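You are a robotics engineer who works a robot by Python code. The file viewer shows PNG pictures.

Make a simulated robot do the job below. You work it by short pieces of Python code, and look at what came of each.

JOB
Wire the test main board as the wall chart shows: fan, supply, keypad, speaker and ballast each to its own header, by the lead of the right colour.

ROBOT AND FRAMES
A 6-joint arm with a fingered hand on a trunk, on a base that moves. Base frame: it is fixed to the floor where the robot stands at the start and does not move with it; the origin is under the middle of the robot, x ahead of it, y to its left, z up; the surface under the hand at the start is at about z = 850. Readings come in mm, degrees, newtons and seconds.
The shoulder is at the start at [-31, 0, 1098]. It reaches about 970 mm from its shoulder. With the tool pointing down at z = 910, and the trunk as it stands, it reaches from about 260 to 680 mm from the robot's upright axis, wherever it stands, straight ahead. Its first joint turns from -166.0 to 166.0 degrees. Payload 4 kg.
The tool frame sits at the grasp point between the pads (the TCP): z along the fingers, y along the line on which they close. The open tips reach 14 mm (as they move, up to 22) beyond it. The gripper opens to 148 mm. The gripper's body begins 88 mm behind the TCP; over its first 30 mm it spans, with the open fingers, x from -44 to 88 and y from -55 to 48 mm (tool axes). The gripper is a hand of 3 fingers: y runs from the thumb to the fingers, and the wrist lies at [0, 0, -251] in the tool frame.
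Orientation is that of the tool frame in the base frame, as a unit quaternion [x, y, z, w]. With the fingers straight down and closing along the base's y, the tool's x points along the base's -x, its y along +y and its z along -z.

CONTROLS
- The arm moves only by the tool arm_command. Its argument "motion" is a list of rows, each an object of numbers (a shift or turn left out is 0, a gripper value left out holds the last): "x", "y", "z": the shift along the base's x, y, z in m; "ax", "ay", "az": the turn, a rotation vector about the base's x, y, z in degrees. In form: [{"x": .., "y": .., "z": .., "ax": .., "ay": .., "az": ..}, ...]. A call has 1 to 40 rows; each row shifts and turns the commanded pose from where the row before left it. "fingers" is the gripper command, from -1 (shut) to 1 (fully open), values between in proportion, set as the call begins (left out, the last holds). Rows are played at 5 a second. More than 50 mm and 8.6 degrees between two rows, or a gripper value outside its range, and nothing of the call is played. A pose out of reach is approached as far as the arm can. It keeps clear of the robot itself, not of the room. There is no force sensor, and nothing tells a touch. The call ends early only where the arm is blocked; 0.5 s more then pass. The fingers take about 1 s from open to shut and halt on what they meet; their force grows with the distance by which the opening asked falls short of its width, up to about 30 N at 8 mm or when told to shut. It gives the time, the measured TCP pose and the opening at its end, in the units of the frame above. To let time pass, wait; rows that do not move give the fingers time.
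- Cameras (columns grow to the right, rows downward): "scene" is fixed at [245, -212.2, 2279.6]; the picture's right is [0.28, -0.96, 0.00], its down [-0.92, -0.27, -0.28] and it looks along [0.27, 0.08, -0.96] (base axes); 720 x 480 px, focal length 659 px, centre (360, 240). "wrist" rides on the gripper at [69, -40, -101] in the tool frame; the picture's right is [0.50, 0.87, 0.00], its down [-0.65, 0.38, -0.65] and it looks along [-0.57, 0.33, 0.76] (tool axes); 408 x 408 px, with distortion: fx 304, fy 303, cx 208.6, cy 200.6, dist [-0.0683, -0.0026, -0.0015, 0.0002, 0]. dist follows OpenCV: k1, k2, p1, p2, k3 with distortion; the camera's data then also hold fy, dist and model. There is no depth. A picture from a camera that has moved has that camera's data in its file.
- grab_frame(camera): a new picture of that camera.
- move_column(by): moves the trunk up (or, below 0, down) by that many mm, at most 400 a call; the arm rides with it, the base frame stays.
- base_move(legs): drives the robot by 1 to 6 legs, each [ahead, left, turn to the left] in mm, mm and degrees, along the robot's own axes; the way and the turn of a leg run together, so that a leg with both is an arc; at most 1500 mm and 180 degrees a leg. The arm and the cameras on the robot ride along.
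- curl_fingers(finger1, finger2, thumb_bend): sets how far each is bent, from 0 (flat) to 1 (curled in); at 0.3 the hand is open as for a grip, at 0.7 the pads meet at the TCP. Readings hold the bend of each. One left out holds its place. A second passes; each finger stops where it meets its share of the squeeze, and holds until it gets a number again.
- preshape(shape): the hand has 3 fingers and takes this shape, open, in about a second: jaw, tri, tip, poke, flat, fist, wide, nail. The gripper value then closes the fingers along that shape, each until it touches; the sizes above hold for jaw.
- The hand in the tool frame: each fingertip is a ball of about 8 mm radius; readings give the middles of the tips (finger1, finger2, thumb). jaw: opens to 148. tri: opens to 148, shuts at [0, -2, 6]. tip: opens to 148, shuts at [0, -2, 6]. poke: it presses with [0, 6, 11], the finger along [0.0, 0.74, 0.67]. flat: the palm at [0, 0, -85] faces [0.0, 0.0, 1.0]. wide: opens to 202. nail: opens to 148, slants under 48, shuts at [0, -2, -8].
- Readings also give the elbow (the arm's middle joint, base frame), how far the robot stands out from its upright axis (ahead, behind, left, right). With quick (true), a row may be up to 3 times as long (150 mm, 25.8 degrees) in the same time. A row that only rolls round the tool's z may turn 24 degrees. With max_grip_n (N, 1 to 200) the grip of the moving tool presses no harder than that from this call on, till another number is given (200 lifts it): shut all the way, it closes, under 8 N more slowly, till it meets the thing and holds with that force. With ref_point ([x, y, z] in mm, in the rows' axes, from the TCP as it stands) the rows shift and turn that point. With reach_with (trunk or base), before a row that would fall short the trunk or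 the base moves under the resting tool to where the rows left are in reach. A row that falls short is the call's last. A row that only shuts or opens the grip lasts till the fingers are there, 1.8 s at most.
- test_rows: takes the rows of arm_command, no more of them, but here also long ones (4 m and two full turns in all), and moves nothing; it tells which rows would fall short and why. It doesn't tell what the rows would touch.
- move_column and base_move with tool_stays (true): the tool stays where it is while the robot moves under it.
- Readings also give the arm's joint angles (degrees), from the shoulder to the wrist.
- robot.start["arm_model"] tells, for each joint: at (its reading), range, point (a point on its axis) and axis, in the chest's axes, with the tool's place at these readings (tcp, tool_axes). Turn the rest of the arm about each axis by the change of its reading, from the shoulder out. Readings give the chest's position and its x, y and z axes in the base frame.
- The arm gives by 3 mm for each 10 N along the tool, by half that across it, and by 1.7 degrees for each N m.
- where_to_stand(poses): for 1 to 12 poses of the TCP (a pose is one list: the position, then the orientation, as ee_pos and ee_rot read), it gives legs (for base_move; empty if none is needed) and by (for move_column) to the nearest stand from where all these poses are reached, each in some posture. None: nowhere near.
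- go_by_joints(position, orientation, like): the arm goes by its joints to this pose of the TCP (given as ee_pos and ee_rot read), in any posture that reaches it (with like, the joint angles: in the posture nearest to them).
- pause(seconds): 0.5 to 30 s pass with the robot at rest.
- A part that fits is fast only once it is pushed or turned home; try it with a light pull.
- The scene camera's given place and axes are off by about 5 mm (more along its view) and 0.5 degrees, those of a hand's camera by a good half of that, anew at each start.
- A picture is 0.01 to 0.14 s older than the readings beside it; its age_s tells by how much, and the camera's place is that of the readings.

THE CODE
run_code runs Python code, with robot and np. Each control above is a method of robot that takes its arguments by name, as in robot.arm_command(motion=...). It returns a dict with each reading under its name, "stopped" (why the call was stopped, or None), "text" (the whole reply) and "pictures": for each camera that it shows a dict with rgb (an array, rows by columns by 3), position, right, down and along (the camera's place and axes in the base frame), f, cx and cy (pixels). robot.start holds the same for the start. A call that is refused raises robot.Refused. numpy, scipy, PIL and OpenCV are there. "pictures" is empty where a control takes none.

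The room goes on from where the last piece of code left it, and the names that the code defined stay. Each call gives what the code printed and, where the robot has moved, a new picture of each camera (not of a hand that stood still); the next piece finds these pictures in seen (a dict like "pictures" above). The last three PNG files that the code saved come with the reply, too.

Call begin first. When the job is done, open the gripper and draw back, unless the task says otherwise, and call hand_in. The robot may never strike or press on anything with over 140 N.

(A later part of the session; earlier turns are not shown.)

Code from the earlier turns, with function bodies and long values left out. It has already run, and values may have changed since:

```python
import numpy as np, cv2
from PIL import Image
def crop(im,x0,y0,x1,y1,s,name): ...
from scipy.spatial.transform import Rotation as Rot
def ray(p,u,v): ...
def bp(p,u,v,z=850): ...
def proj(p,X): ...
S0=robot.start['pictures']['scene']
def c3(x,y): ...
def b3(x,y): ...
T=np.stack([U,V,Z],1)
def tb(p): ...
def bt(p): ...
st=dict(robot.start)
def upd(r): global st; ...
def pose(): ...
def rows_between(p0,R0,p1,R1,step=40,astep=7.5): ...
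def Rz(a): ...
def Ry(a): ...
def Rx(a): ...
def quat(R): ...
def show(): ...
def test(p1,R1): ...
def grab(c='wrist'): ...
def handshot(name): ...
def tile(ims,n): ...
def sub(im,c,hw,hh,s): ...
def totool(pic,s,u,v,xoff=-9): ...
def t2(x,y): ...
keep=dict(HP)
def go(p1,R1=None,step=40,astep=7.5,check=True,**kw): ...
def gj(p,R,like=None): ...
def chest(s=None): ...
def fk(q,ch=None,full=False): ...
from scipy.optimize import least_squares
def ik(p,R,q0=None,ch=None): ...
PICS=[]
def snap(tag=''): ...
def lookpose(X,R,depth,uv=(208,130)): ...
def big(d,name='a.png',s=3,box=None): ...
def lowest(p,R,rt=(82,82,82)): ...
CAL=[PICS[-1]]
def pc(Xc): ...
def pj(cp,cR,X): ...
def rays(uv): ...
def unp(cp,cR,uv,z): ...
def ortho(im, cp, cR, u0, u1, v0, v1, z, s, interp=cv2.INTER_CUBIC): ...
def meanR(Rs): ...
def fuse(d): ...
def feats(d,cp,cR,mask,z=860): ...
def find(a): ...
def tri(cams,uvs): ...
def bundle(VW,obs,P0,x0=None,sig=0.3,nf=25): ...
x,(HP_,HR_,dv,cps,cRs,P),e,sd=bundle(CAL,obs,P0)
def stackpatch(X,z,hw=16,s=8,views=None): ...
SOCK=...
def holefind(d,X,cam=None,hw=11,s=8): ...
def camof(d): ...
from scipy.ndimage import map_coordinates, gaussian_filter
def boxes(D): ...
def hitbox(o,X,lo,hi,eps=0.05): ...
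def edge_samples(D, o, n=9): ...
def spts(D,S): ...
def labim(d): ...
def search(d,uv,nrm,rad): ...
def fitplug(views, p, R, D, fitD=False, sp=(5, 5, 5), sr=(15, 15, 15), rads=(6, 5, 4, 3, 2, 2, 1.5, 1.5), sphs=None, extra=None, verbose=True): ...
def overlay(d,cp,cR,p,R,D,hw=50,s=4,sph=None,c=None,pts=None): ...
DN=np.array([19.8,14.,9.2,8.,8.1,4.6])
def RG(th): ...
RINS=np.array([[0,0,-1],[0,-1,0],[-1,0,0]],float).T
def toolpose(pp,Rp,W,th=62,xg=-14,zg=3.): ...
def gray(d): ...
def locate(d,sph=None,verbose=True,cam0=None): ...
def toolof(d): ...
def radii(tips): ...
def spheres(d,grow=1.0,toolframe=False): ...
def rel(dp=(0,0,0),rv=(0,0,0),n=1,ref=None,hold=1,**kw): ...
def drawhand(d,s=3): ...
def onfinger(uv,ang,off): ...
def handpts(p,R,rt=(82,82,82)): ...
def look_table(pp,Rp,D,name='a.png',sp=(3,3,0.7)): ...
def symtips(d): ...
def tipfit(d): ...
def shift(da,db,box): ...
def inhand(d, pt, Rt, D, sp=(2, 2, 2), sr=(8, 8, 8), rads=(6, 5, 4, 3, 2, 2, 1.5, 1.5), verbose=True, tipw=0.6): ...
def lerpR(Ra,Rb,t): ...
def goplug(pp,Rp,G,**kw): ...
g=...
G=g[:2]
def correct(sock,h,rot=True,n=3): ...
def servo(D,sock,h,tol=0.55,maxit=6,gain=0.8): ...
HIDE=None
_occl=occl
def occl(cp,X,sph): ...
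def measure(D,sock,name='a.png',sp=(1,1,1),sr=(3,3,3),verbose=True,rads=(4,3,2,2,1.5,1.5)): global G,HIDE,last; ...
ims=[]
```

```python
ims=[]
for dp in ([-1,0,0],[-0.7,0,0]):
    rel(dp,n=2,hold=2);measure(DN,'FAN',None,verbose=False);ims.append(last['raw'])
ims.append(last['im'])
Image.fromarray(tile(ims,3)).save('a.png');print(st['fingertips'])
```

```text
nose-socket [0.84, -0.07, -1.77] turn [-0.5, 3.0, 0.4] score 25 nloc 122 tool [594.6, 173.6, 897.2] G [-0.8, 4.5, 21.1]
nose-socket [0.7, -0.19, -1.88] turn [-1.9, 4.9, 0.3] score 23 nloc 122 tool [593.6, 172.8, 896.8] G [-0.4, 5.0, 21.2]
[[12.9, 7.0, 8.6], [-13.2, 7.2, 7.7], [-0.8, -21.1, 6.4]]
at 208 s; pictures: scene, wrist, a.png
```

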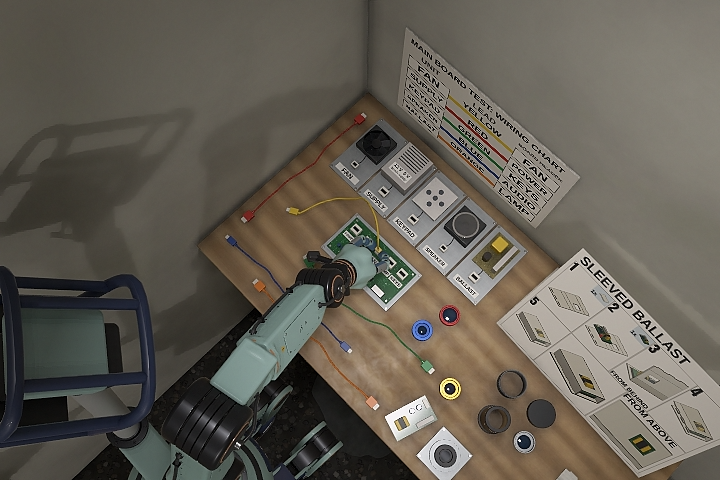

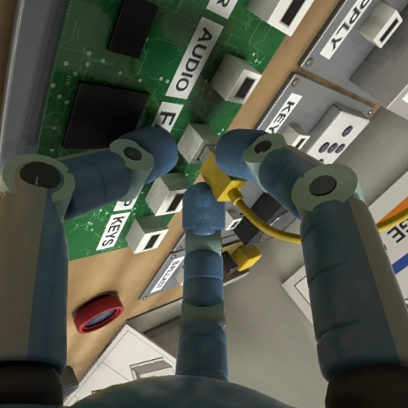

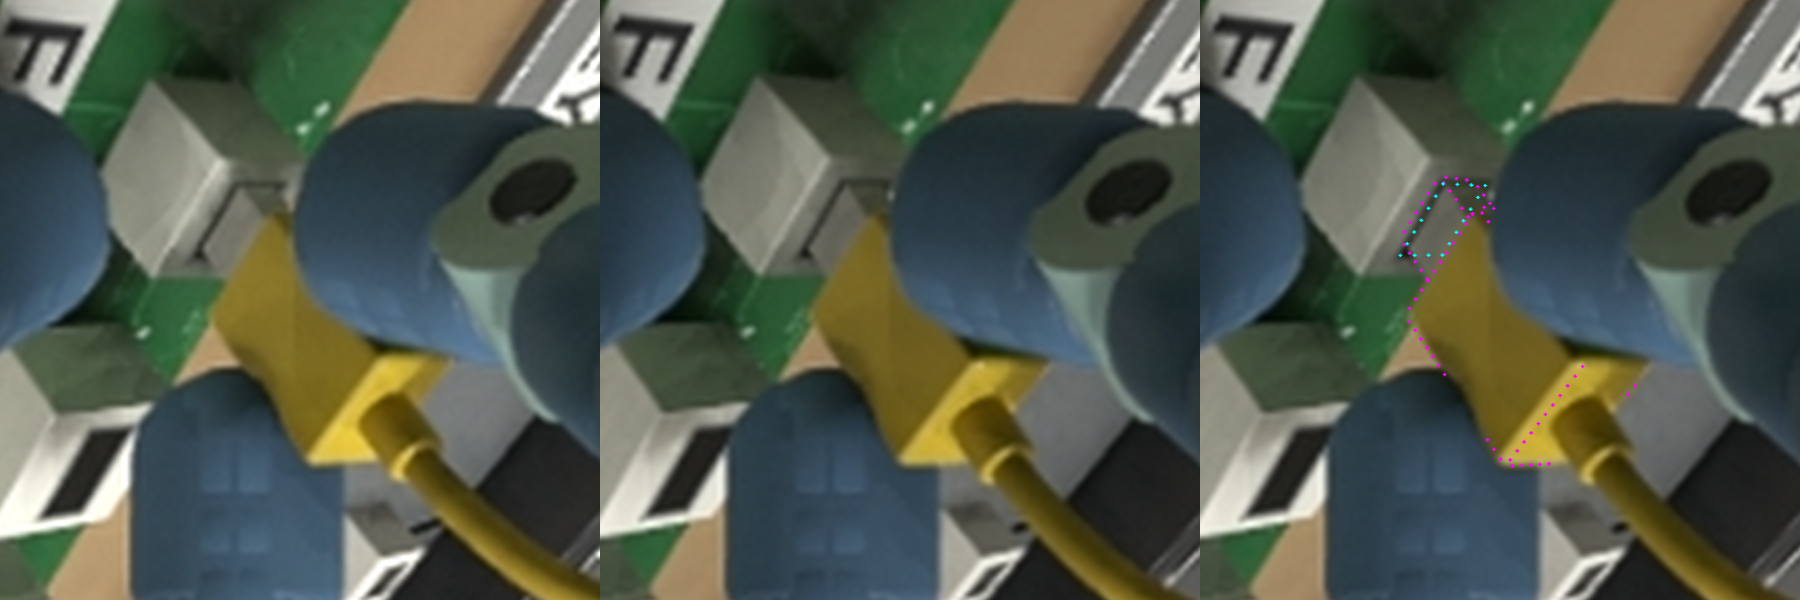

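```python
ims=[]
for dp in ([2.2,0.4,0],[0,0,-2],[0,0,-2]):
    rel(dp,n=2,hold=2);measure(DN,'FAN',None,verbose=False);ims.append(last['raw'])
Image.fromarray(tile(ims,3)).save('a.png');print(st['fingertips'])
```

```text
nose-socket [2.05, -0.62, -2.11] turn [-0.8, 4.9, 0.6] score 28 nloc 124 tool [595.2, 172.9, 896.9] G [-0.7, 4.7, 21.3]
nose-socket [2.98, -0.58, -4.91] turn [-0.7, 4.5, 0.4] score 4 nloc 133 tool [596.2, 173.1, 894.0] G [-0.9, 4.7, 21.3]
nose-socket [2.47, -0.78, -7.08] turn [-1.1, 4.5, 0.0] score 1 nloc 134 tool [595.7, 173.0, 892.0] G [-1.1, 4.7, 21.4]
[[9.0, 6.7, 9.2], [-11.2, 6.9, 8.3], [-0.8, -21.1, 6.4]]
at 211 s; pictures: scene, wrist, a.png
```

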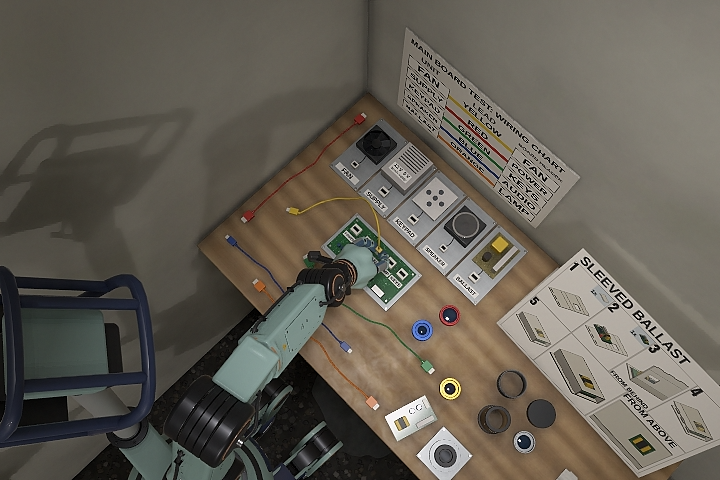

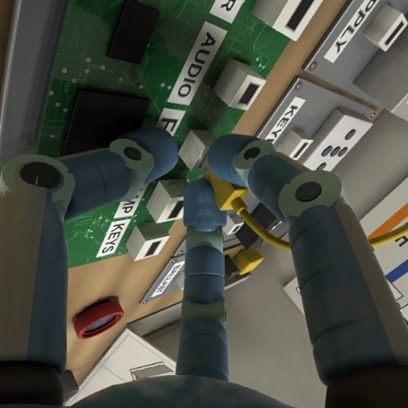

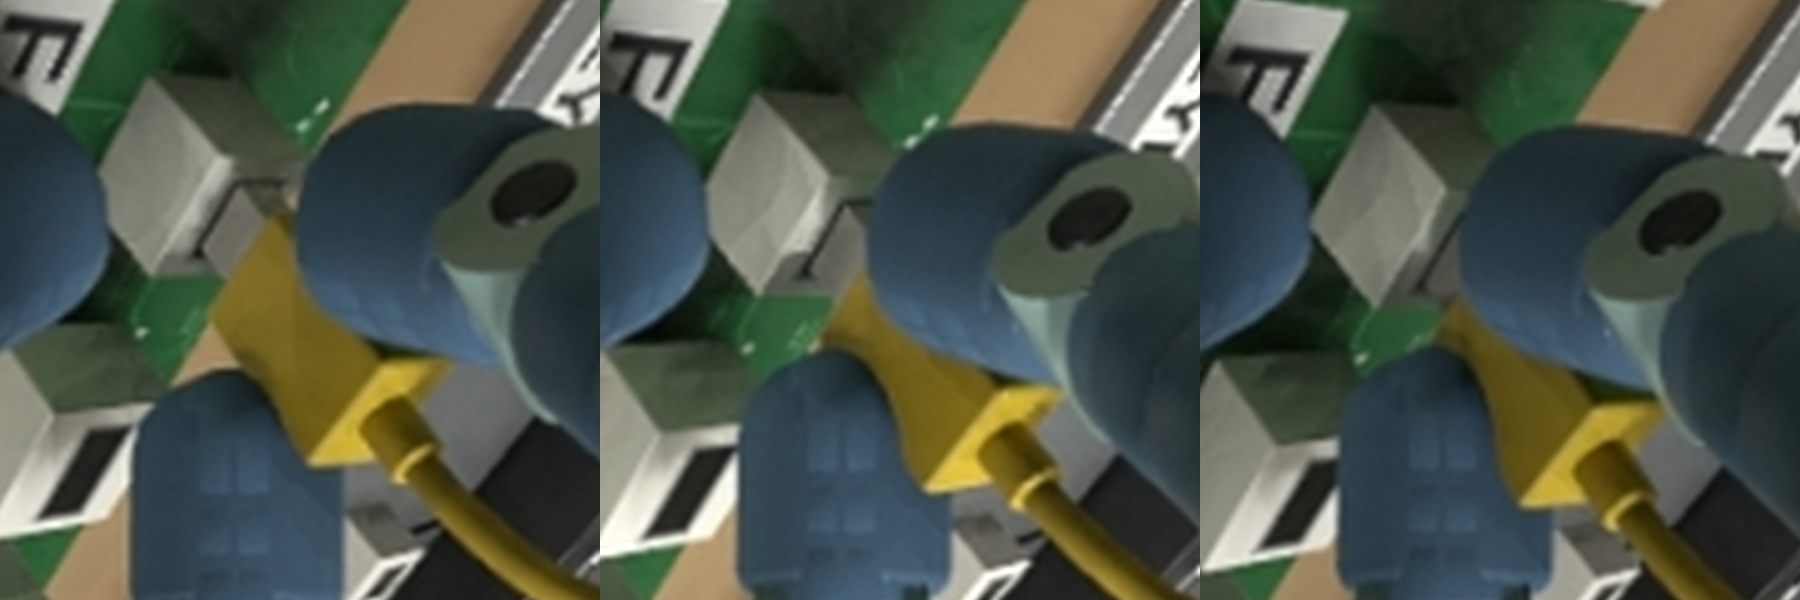

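```python
def fitsock(d,sock,D,depth=2,sp=(0.7,0.7,3),sr=(6,6,4),rads=(6,5,4,3,2,2,1.5,1.5),hand=True,views=None):
    global HIDE
    HIDE=lambda X:X[:,2]<SOCK[sock][2]+1.0
    ex=lambda p,R,D:(p+R[:,0]*8-SOCK[sock])[:2]/0.4
    ds=views or [d]
    try: f=fitplug([(q,*camof(q)) for q in ds],SOCK[sock]+[0,0,8-depth],RINS,D,sp=(3,3,sp[2]),sr=sr,rads=rads,sphs=[spheres(q,0.7) for q in ds],extra=ex)
    finally: HIDE=None
    nose=f[0]+f[1][:,0]*8
    print(sock,'nose-socket',(nose-SOCK[sock]).round(2).tolist(),'lean',Rot.from_matrix(f[1]@RINS.T).as_rotvec(degrees=True).round(1).tolist(),'tips',((tipfit(d)-f[0])@f[1]).round(1).tolist())
    return f
ims=[]
for d in PICS[-5:]:
    f=fitsock(d,'FAN',DN);ims.append(overlay(d,*camof(d),f[0],f[1],DN,50,5,spheres(d,0)))
ims.append(sub(seen['scene']['rgb'],proj(S0,bt(SOCK['FAN']+[0,0,20])),25,25,10))
Image.fromarray(tile(ims,3)).save('a.png')
```

```text
fit: n 32 score 25.0 med 0.21 sd [0.43, 0.31, 0.47, 1.83, 2.06, 2.57]
FAN nose-socket [0.02, 0.07, -1.97] lean [1.1, 1.7, 0.5] tips [[-14.0, -13.2, 7.2], [-13.4, 12.6, 7.2], [4.6, -1.1, 29.2]]
fit: n 28 score 21.6 med 0.18 sd [0.46, 0.33, 0.49, 1.99, 2.17, 2.58]
FAN nose-socket [-0.02, 0.07, -2.01] lean [2.7, -1.0, 0.3] tips [[-13.6, -13.0, 7.1], [-13.8, 12.7, 7.0], [3.5, -0.4, 29.9]]
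fit: n 39 score 27.7 med 0.3 sd [0.43, 0.29, 0.46, 1.38, 1.71, 2.17]
FAN nose-socket [0.22, 0.17, -0.88] lean [-0.9, -4.9, -1.2] tips [[-13.7, -11.4, 4.6], [-12.2, 14.3, 4.0], [2.7, 0.7, 28.2]]
fit: n 23 score 16.6 med 0.26 sd [0.43, 0.31, 0.46, 1.45, 1.55, 3.01]
FAN nose-socket [0.08, 0.0, -0.65] lean [-1.6, -4.2, 0.4] tips [[-9.7, -9.6, 4.8], [-8.4, 12.2, 4.6], [6.2, -0.5, 27.4]]
fit: n 22 score 16.1 med 0.3 sd [0.42, 0.33, 0.45, 1.46, 1.53, 2.82]
FAN nose-socket [0.03, -0.03, -1.07] lean [-0.1, -7.8, 0.5] tips [[-7.9, -9.3, 4.8], [-7.4, 11.8, 4.2], [6.0, -0.5, 27.9]]
at 211 s; pictures: a.png
```

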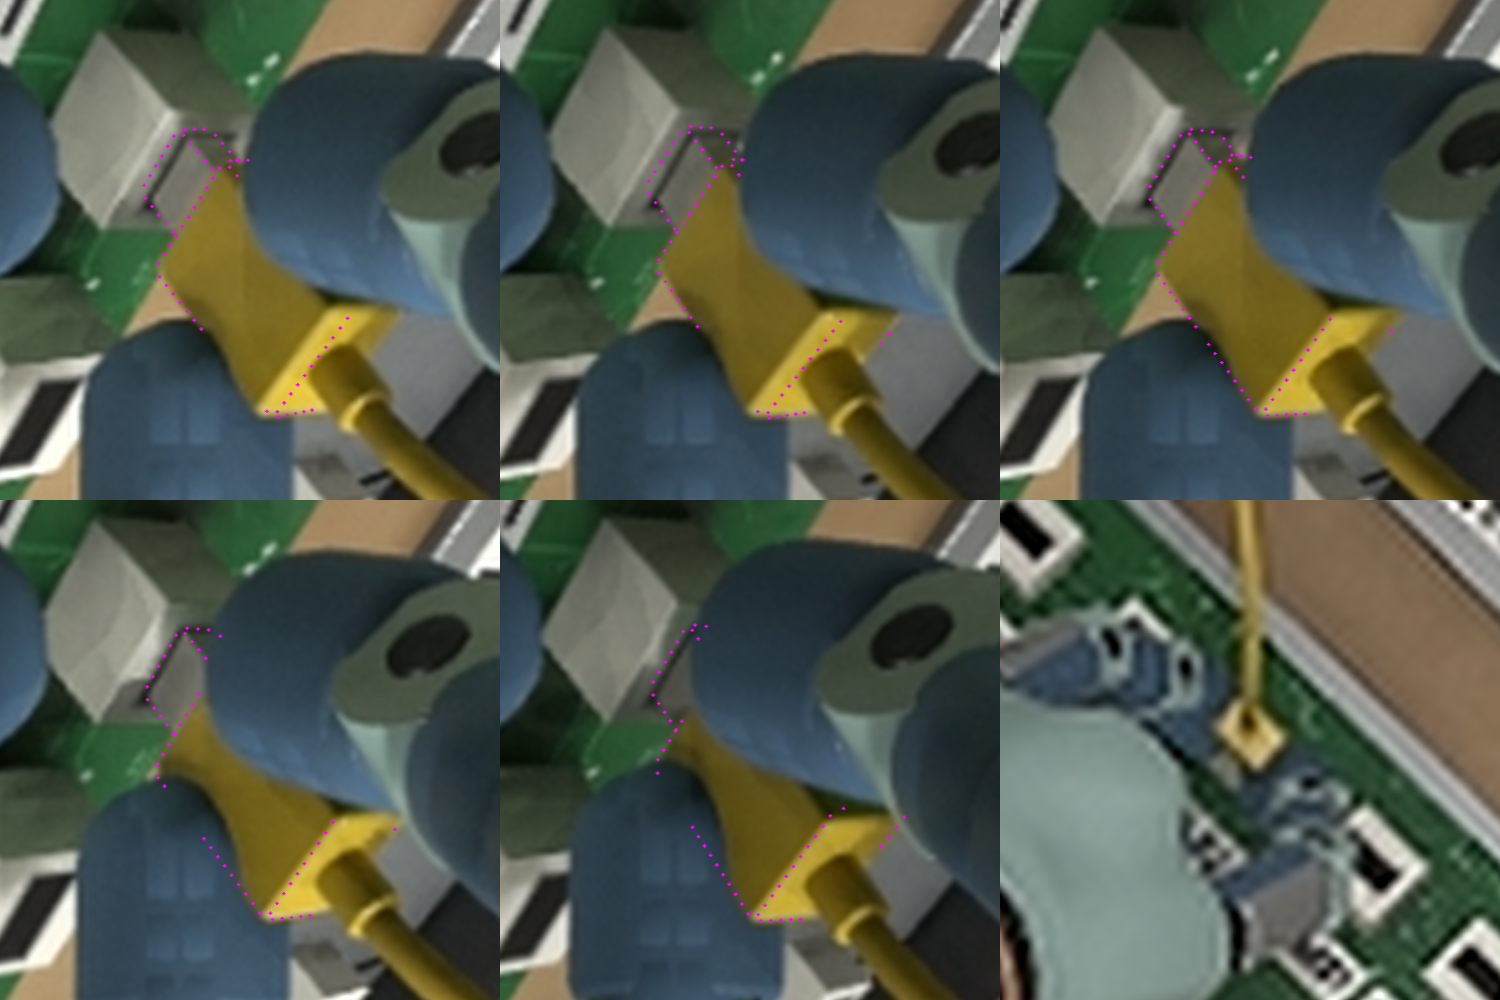

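```python
Sg=S0['rgb'].astype(float).mean(-1)
uvs=[];Xs=[]
for n,X in SOCK.items():
    c=proj(S0,bt(X));x0,y0=int(round(c[0])),int(round(c[1]))
    w=gaussian_filter(Sg,0.7);best=None
    # dark centre in a bright ring
    resp=gaussian_filter(Sg,2.5)-gaussian_filter(Sg,1.0);sl=resp[y0-4:y0+5,x0-4:x0+5];y,x=np.unravel_index(sl.argmax(),sl.shape);y+=y0-4;x+=x0-4
    ox=0.5*(resp[y,x-1]-resp[y,x+1])/(resp[y,x-1]-2*resp[y,x]+resp[y,x+1]);oy=0.5*(resp[y-1,x]-resp[y+1,x])/(resp[y-1,x]-2*resp[y,x]+resp[y+1,x])
    uvs.append([x+ox,y+oy]);Xs.append(X);print(n,(np.array(uvs[-1])-c).round(2).tolist())
SP0=tb(S0['position']);SR0=T.T@np.stack([S0['right'],S0['down'],S0['along']],1)
def sproj_(x,X):
    R=SR0@Rot.from_rotvec(x[3:],degrees=True).as_matrix();Y=(np.array(X,float)-SP0-x[:3])@R
    return Y[...,:2]/Y[...,2:]*S0['f']+[S0['cx'],S0['cy']]
s=least_squares(lambda x:np.r_[(sproj_(x,Xs)-uvs).ravel()/0.2,x[:3]/6,x[3:]/0.5],np.zeros(6));SX=s.x;print(SX.round(2).tolist(),(sproj_(SX,Xs)-uvs).std())
def sproj(X): return sproj_(SX,X)
def sunp(uv,z):
    R=SR0@Rot.from_rotvec(SX[3:],degrees=True).as_matrix();o=SP0+SX[:3];d=R@np.r_[(np.array(uv,float)-[S0['cx'],S0['cy']])/S0['f'],1]
    return o+d*(z-o[2])/d[2]
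def sortho(im,u0,u1,v0,v1,z,s,grid=None):
    uu=u1-np.arange(int((u1-u0)*s))/s;vv=v1-np.arange(int((v1-v0)*s))/s
    X=np.stack(list(np.meshgrid(uu,vv,indexing='ij'))+[np.full((len(uu),len(vv)),z)],-1);m=sproj(X).astype(np.float32)
    o=cv2.remap(im,m[...,0],m[...,1],cv2.INTER_LANCZOS4)
    if grid:
        for u in np.arange(np.ceil(u0/grid)*grid,u1,grid):
            cv2.putText(o,str(int(u)),(2,int((u1-u)*s)+4),0,0.4,(255,255,255),1)
            for v in np.arange(np.ceil(v0/grid)*grid,v1,grid): cv2.drawMarker(o,(int((v1-v)*s),int((u1-u)*s)),(255,255,255),cv2.MARKER_CROSS,5)
        for v in np.arange(np.ceil(v0/grid)*grid,v1,grid): cv2.putText(o,str(int(v)),(int((v1-v)*s)-12,12),0,0.4,(255,255,255),1)
    return o
sc=np.mean([grab('scene')['rgb'] for i in range(3)],0).astype(np.uint8)
X=SOCK['FAN'];o=sortho(sc,X[0]-40,X[0]+40,X[1]-40,X[1]+40,X[2]+26.5,10)
cv2.rectangle(o,(330,350),(470,450),(255,0,255),1)
Image.fromarray(o).save('a.png')
Image.fromarray(sortho(sc,330,890,-150,490,855,1.8,50)).save('b.png')
```

```text
fan [0.45, -1.51]
sup [0.21, -2.15]
key [0.24, -1.96]
spk [-0.26, -2.53]
bal [0.26, -1.84]
POWER [0.78, -1.88]
AUDIO [0.52, -2.22]
FAN [0.48, -2.14]
LAMP [0.31, -2.52]
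KEYS [0.87, -1.57]
[-3.73, 0.7, 4.29, -0.14, 0.08, 0.05] 0.2855484673507318
at 211 s; pictures: a.png, b.png
```

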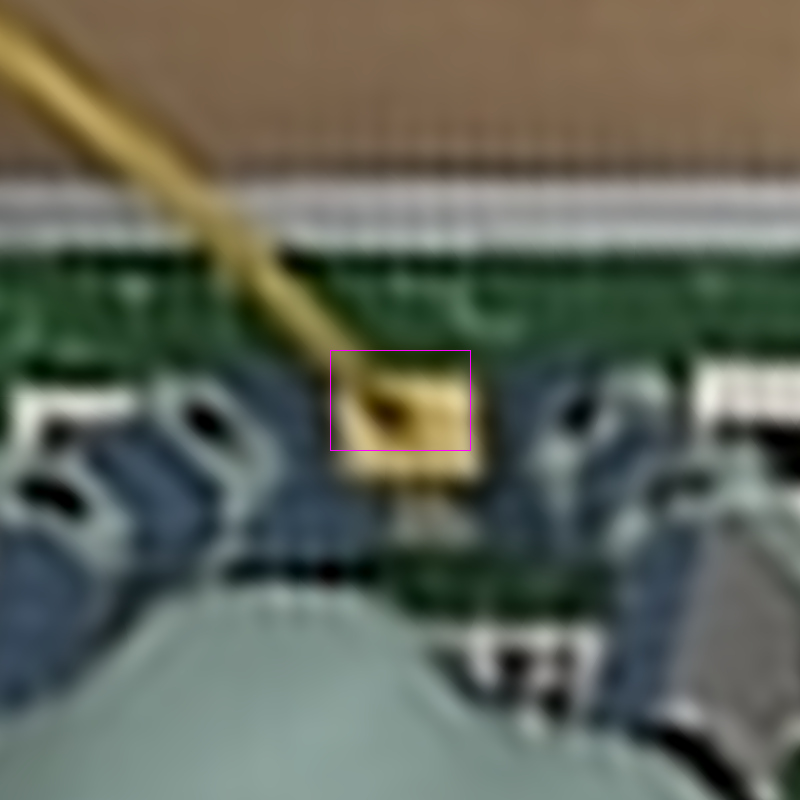

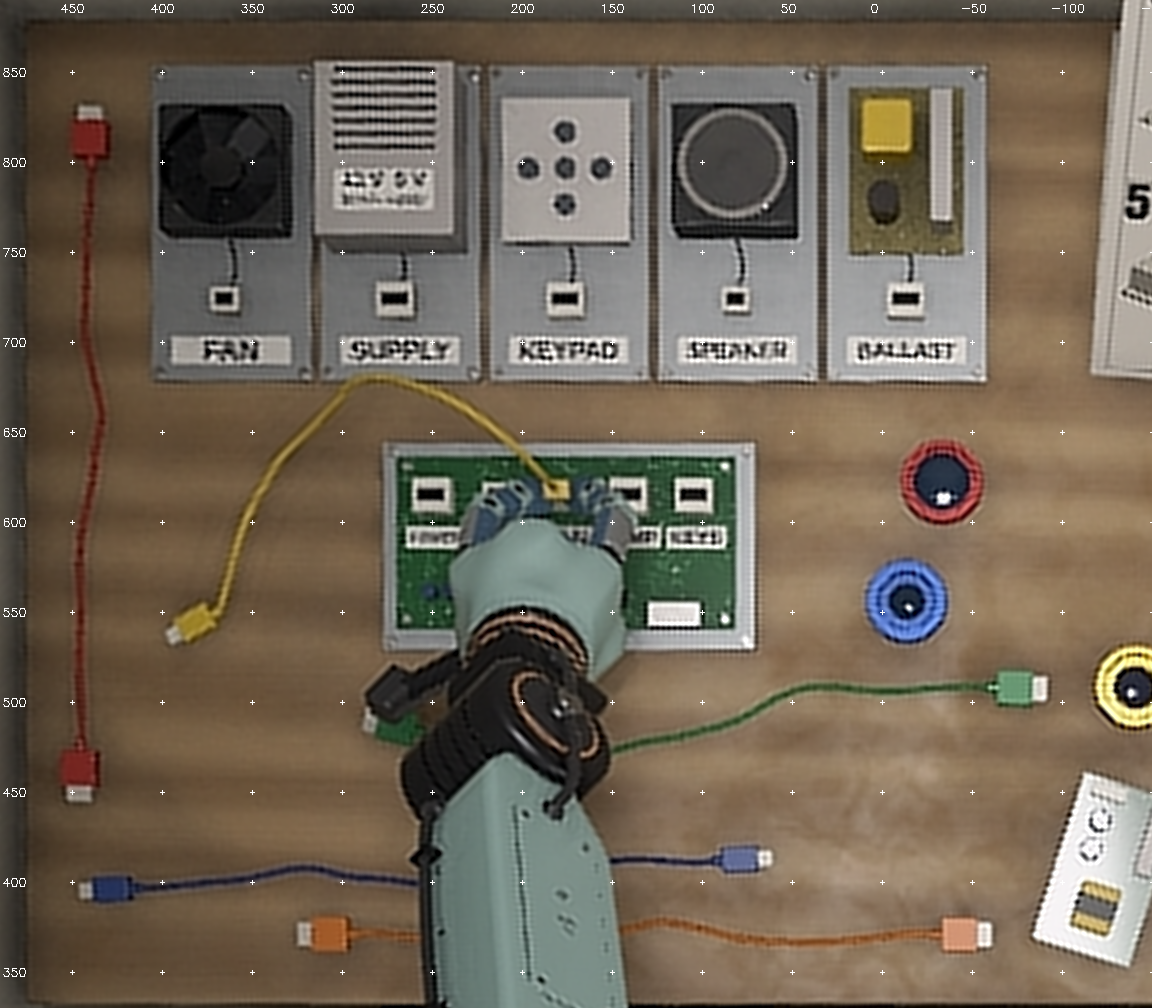

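```python
ims=[]
for d in PICS[-9:-1]:
    im=sub(d['rgb'],(207,156),16,16,14);im=np.clip(im.astype(float)*1.4,0,255).astype(np.uint8);ims.append(im)
Image.fromarray(tile(ims,4)).save('a.png')
d=CAL[0];ims=[np.clip(sub(d['rgb'],pj(*camof(d),SOCK[n]),30,30,10).astype(float)**0.6*9.2,0,255).astype(np.uint8) for n in ('FAN','AUDIO','LAMP')]
d=PICS[-16];ims+=[np.clip(sub(d['rgb'],pj(*camof(d),SOCK[n]),30,30,10).astype(float)**0.6*9.2,0,255).astype(np.uint8) for n in ('FAN','AUDIO','KEYS')]
Image.fromarray(tile(ims,3)).save('b.png')
```

```text
at 211 s; pictures: a.png, b.png
```

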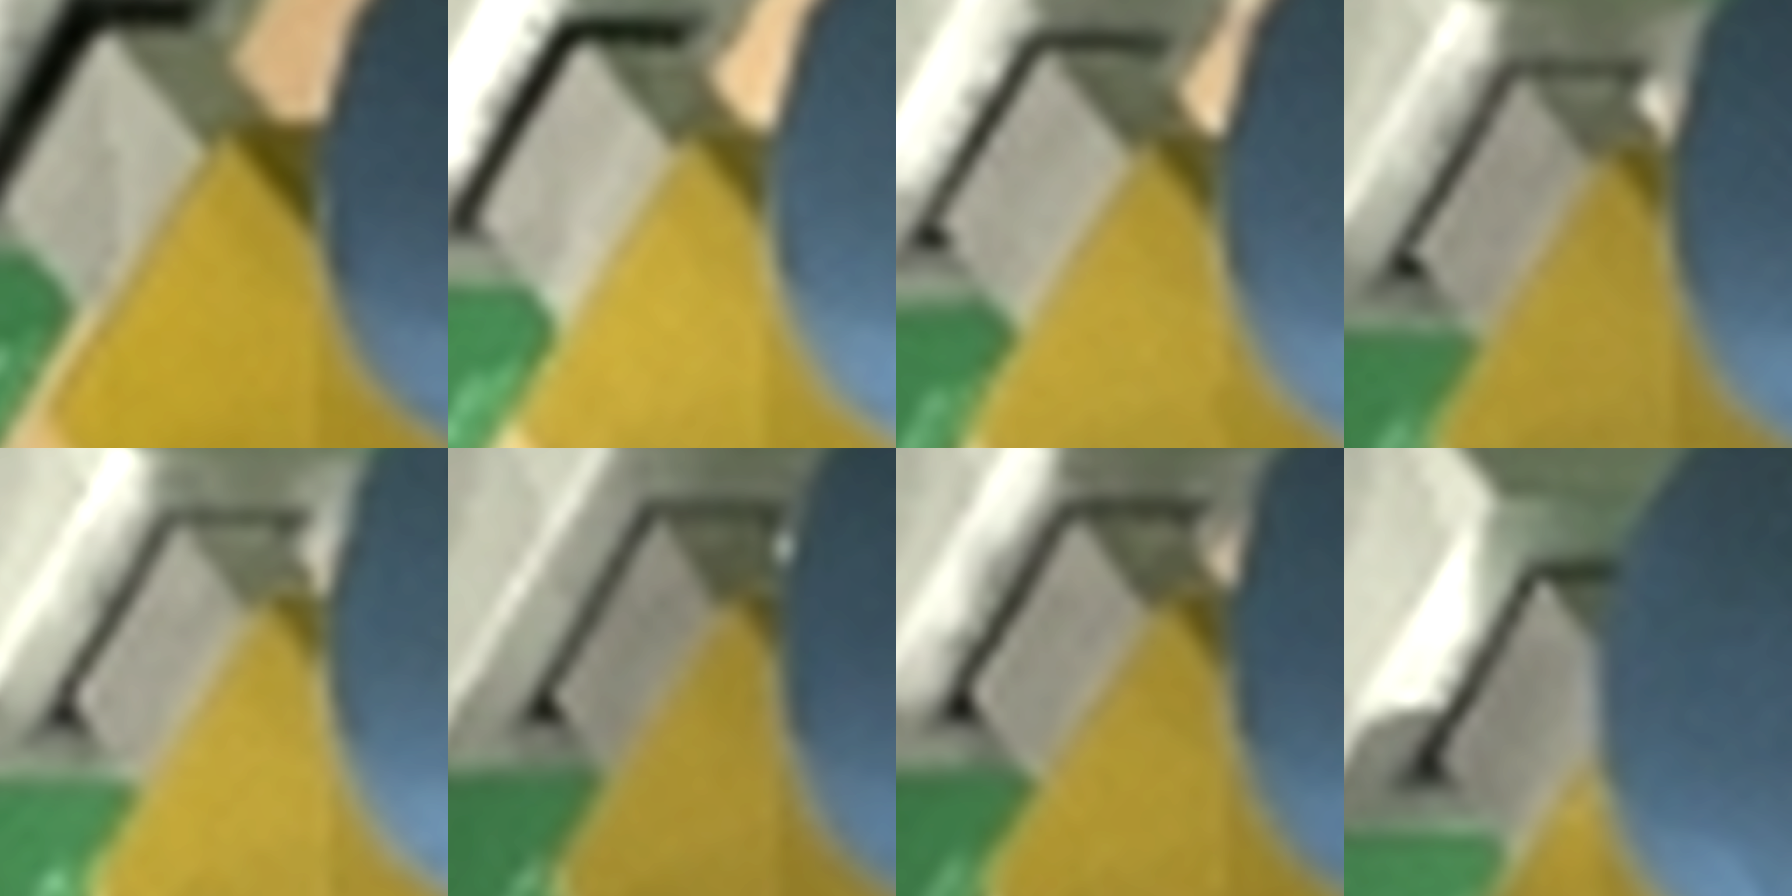

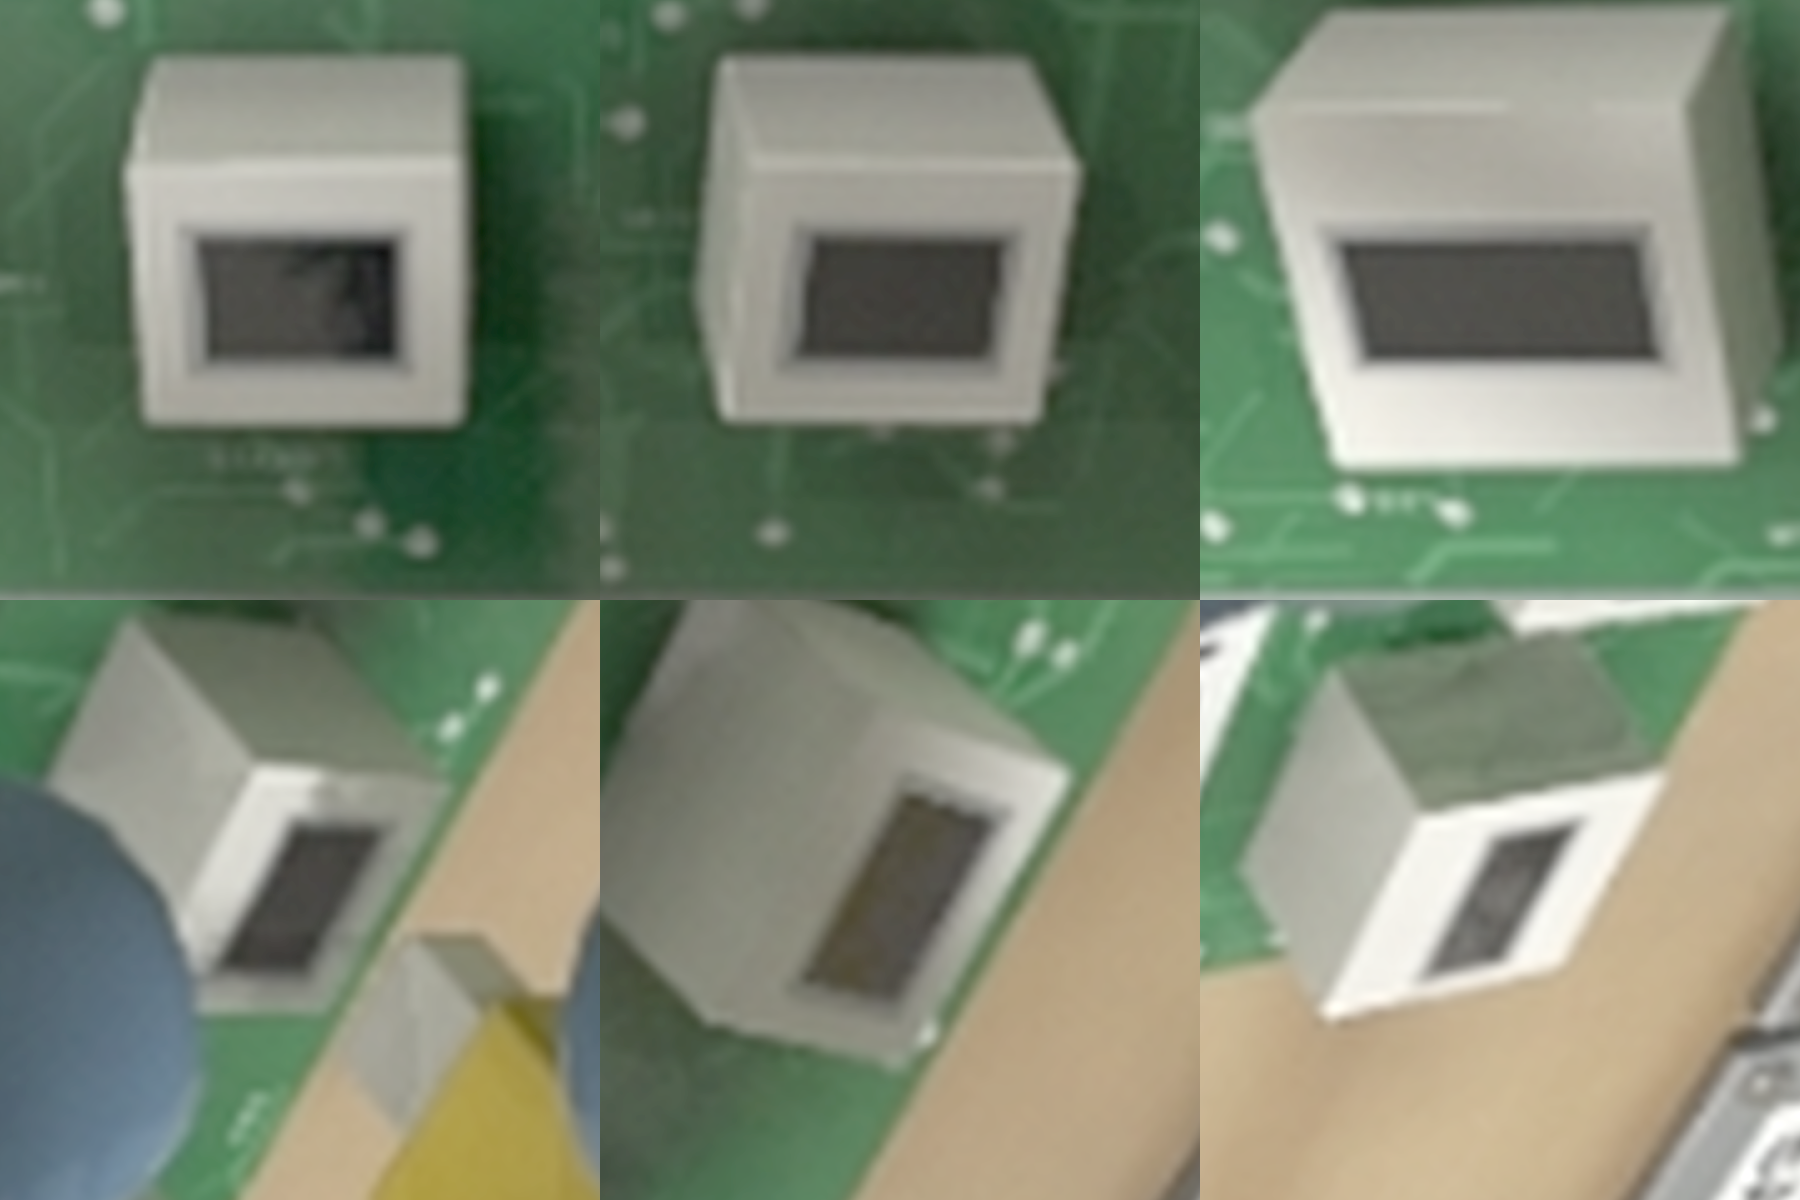

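```python
def view(sock,hw=45,s=5,dz=12):
    d=snap();locate(d,spheres(d,2),False);p,R=toolof(d)
    print('tool',p.round(1).tolist(),'tips',st['fingertips'][:2],st['bend'])
    return d,np.clip(sub(d['rgb'],pj(*camof(d),SOCK[sock]+[0,0,dz]),hw,hw,s)*1.25,0,255).astype(np.uint8)
ims=[view('FAN')[1]]
for i in range(3):
    rel([0,0,1.5],n=2,hold=2);d,im=view('FAN');ims.append(im)
Image.fromarray(tile(ims,4)).save('a.png')
```

```text
tool [595.7, 173.0, 892.0] tips [[9.0, 6.7, 9.2], [-11.2, 6.9, 8.3]] [0.67, 0.66, 0.63]
tool [596.1, 173.4, 892.9] tips [[9.0, 6.7, 9.2], [-11.2, 6.9, 8.3]] [0.67, 0.66, 0.63]
tool [595.5, 174.2, 894.9] tips [[9.0, 6.7, 9.2], [-11.2, 6.9, 8.3]] [0.67, 0.66, 0.63]
tool [595.4, 174.1, 896.7] tips [[9.8, 4.7, 9.1], [-11.2, 6.9, 8.3]] [0.67, 0.66, 0.63]
at 215 s; pictures: scene, wrist, a.png
```

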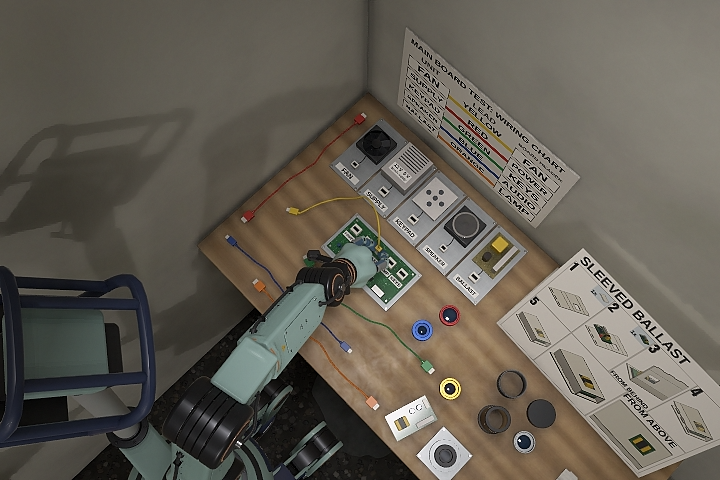

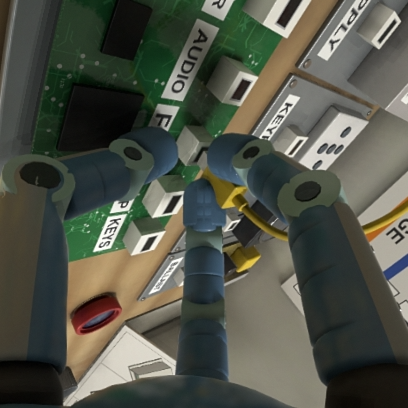

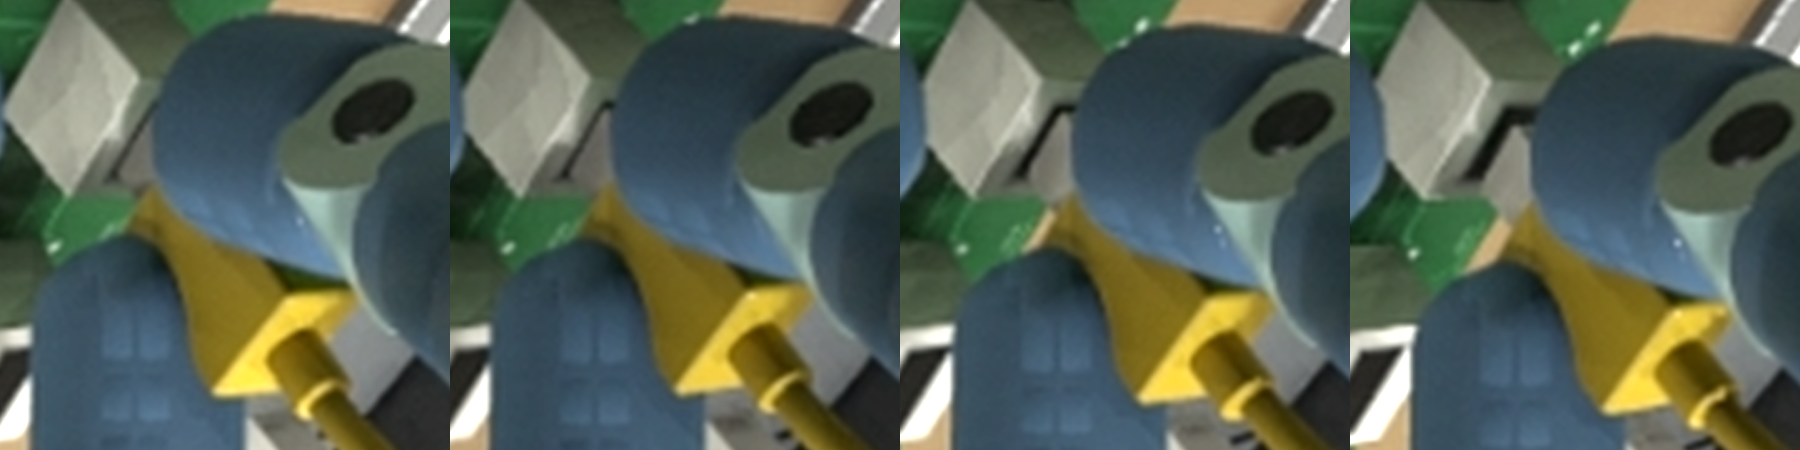

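```python
rel([0,0,10],n=5,hold=2)
def symtips(d):
    r=radii(d['tips']);z=np.array(d['tips'])[:,2];zz=(z[0]+z[1])/2
    return np.array([[r[0]*.866,r[0]*.5,zz],[-r[1]*.866,r[1]*.5,zz],[0,-r[2],z[2]]])
def spheres(d,grow=1.0,toolframe=False):
    p,R=(np.zeros(3),np.eye(3)) if toolframe else toolof(d)
    C,r=handpts(np.zeros(3),np.eye(3),radii(d['tips']));C=C[:54].copy();r=r[:54].copy();tp=symtips(d)
    for k in range(3):
        C[18*k:18*k+6,2]+=(tp[k,2]-6)*np.linspace(1,0.3,6)
    r[18:24]=np.maximum(r[18:24],9.3)
    return p+C@R.T,r+grow
d=PICS[-5];p,R=toolof(d);G=(R.T@(f[0]-p),R.T@f[1])
measure(DN,'FAN',sp=(2,2,2),sr=(6,6,6),rads=(6,5,4,3,2,2,1.5,1.5));print(st['fingertips'])
Image.fromarray(drawhand(last['d'],6)[600:1500,800:1900]).save('b.png')
```

```text
locate: n 143 in 132 med 0.12 corr [-0.62, -0.4, -0.5, 0.01, -0.07, 0.0] sd [0.05, 0.04, 0.07]
fit: n 31 score 24.9 med 0.21 sd [0.49, 0.3, 0.74, 1.0, 2.0, 2.59]
in hand: tips [[-7.5, -10.1, 4.2], [-6.4, 10.7, 4.2], [6.5, -2.9, 27.7]] theta 55.0 x_t [-0.086, -0.995, -0.045]
nose-socket [0.96, -1.34, 12.12] turn [2.3, 3.3, -2.5] score 25 nloc 132 tool [596.5, 173.1, 907.1] G [-1.1, 5.4, 16.8]
[[9.8, 4.7, 9.1], [-11.2, 6.9, 8.3], [-0.8, -21.1, 6.4]]
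at 216 s; pictures: scene, wrist, a.png, b.png
```

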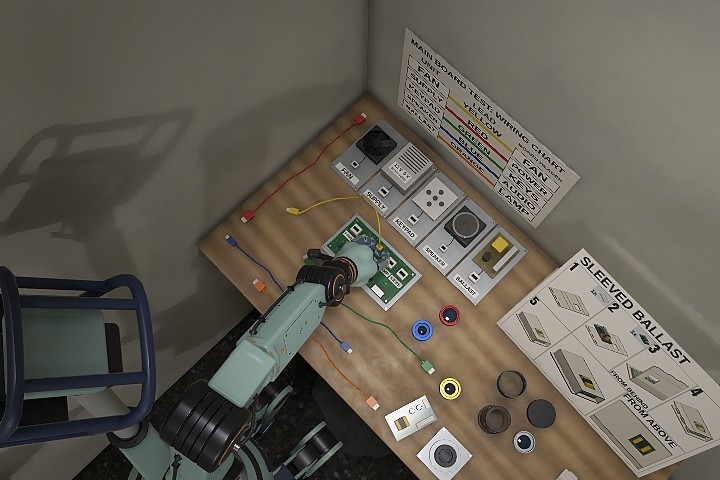

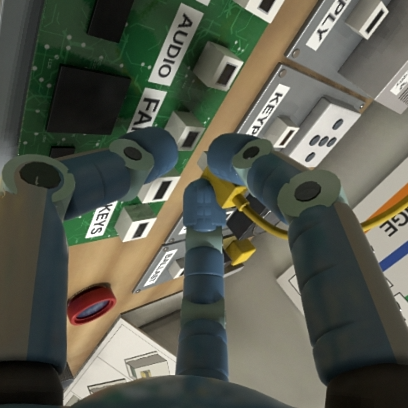

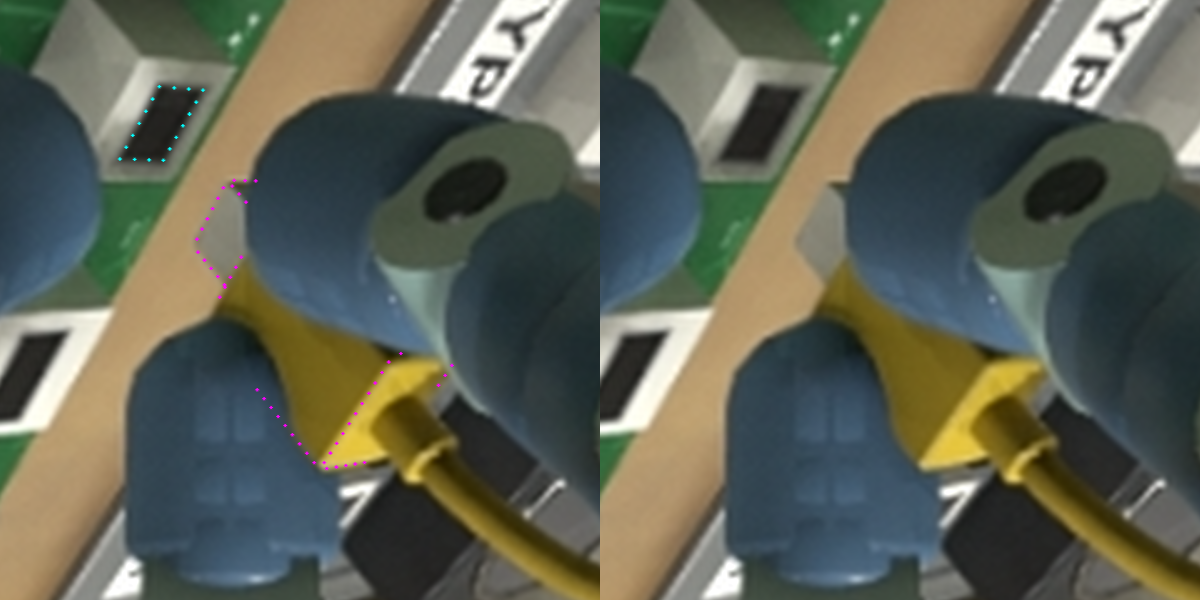

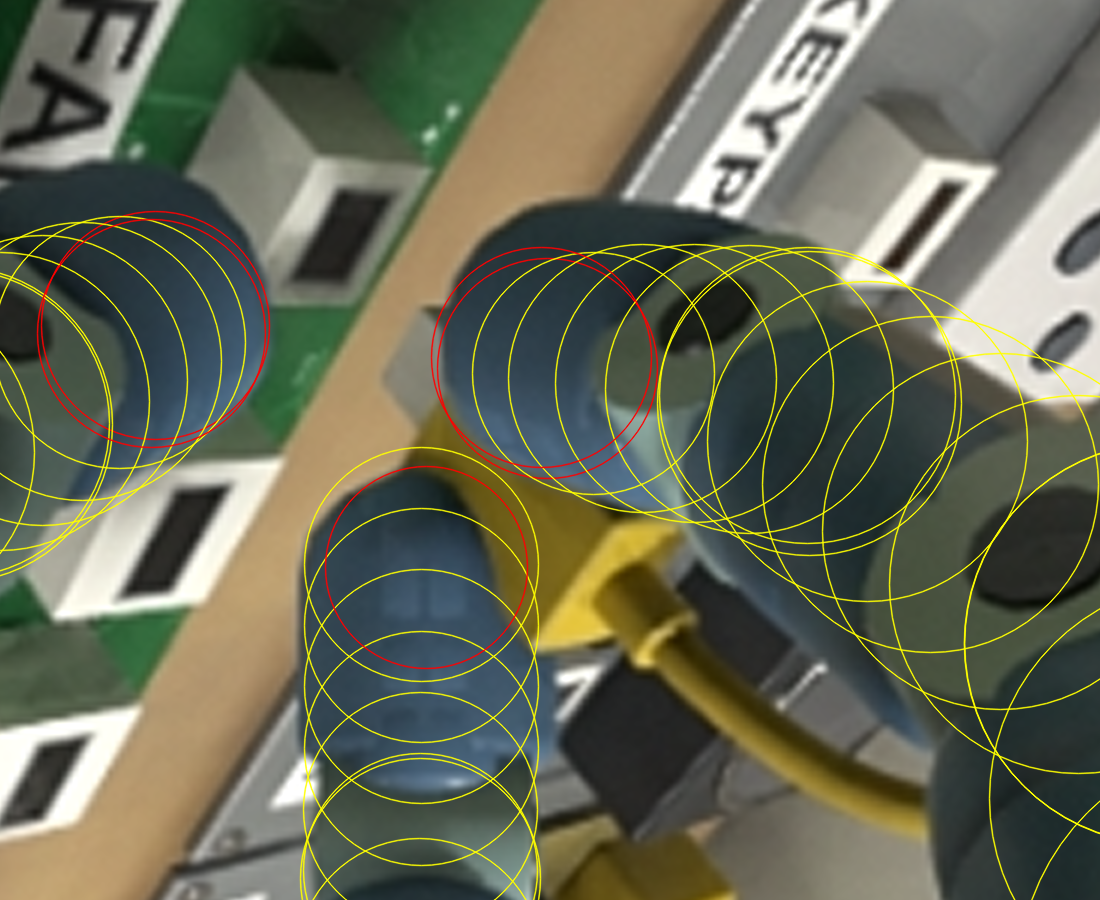

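```python
Rflat=Rz(-92)
goplug([590,174,915],RINS,G,step=12,astep=4)
for t,pos in ((0.33,[540,150,920]),(0.66,[490,120,910]),(1.0,[447,100,880])):
    goplug(pos,lerpR(RINS,Rflat,t),G,step=12,astep=4)
d=snap();fuse(d);g=inhand(d,*G,DN);G=g[:2];print(st['fingertips'])
goplug([447,100,858],Rflat,G,step=8,astep=3)
d=snap();fuse(d);g=inhand(d,*G,DN);G=g[:2];print(st['fingertips'],tipfit(d)[:,2])
Image.fromarray(overlay(d,HP_,HR_,g[0],g[1],DN,70,5,spheres(d,0,True))).save('a.png')
```

```text
fit: n 30 score 23.7 med 0.18 sd [0.52, 0.31, 0.8, 1.08, 2.2, 3.04]
in hand: tips [[-7.6, -10.4, 5.1], [-6.7, 10.5, 4.6], [6.6, -2.4, 28.2]] theta 54.3 x_t [-0.074, -0.997, -0.02]
[[9.8, 4.7, 9.1], [-11.2, 6.9, 8.3], [-0.8, -21.1, 6.4]]
fit: n 26 score 20.7 med 0.22 sd [0.55, 0.32, 0.79, 1.07, 2.26, 3.03]
in hand: tips [[-7.7, -10.4, 5.4], [-6.8, 10.4, 4.6], [6.0, -2.2, 28.7]] theta 55.6 x_t [-0.074, -0.997, -0.007]
[[9.8, 4.7, 9.1], [-11.2, 6.9, 8.3], [-0.8, -21.1, 6.4]] [864.1 863.6 887.1]
at 226 s; pictures: scene, wrist, a.png
```

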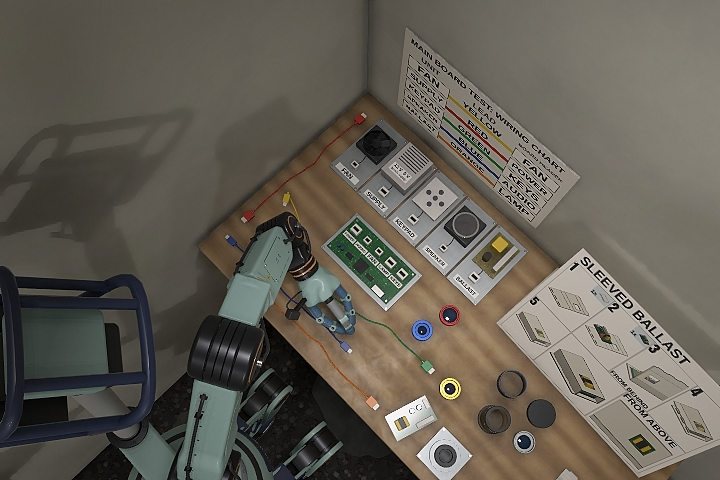

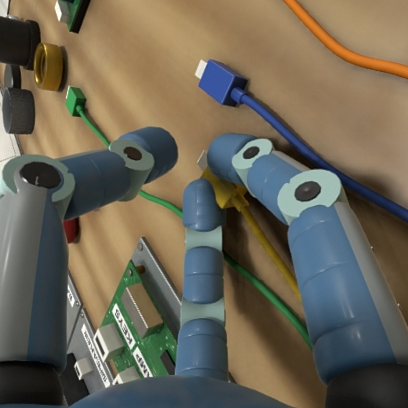

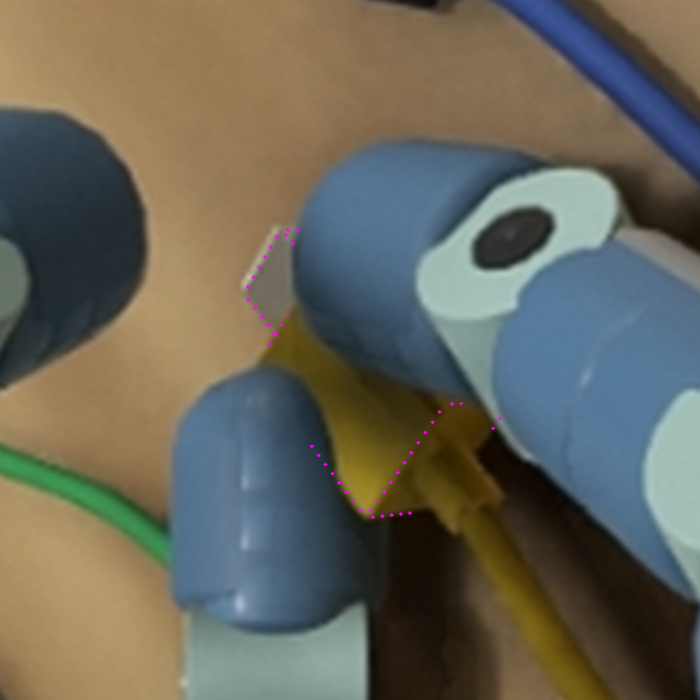

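```python
def fcrop(rgb): return sub(rgb,(245,175),100,70,3)
ims=[fcrop(keep['b0.65'][1]['rgb']),fcrop(keep['b0.70'][1]['rgb']),fcrop(d['rgb'])]
for b in (0.73,0.80):
    upd(robot.curl_fingers(finger1=b,finger2=b));print(b,st['fingertips'],st['bend']);d=snap();fuse(d);ims.append(fcrop(d['rgb']))
ims.append(fcrop([q for q in PICS if abs(q['tips'][0][0]-13.3)<0.01][0]['rgb']))
Image.fromarray(tile(ims,3)).save('a.png')
```

```text
0.73 [[11.1, 4.0, 7.8], [-9.7, 4.1, 6.3], [-0.8, -21.1, 6.4]] [0.67, 0.69, 0.63]
0.8 [[11.1, 0.4, 6.0], [-9.9, 0.2, 5.5], [-0.8, -21.1, 6.4]] [0.69, 0.7, 0.63]
at 228 s; pictures: scene, wrist, a.png
```

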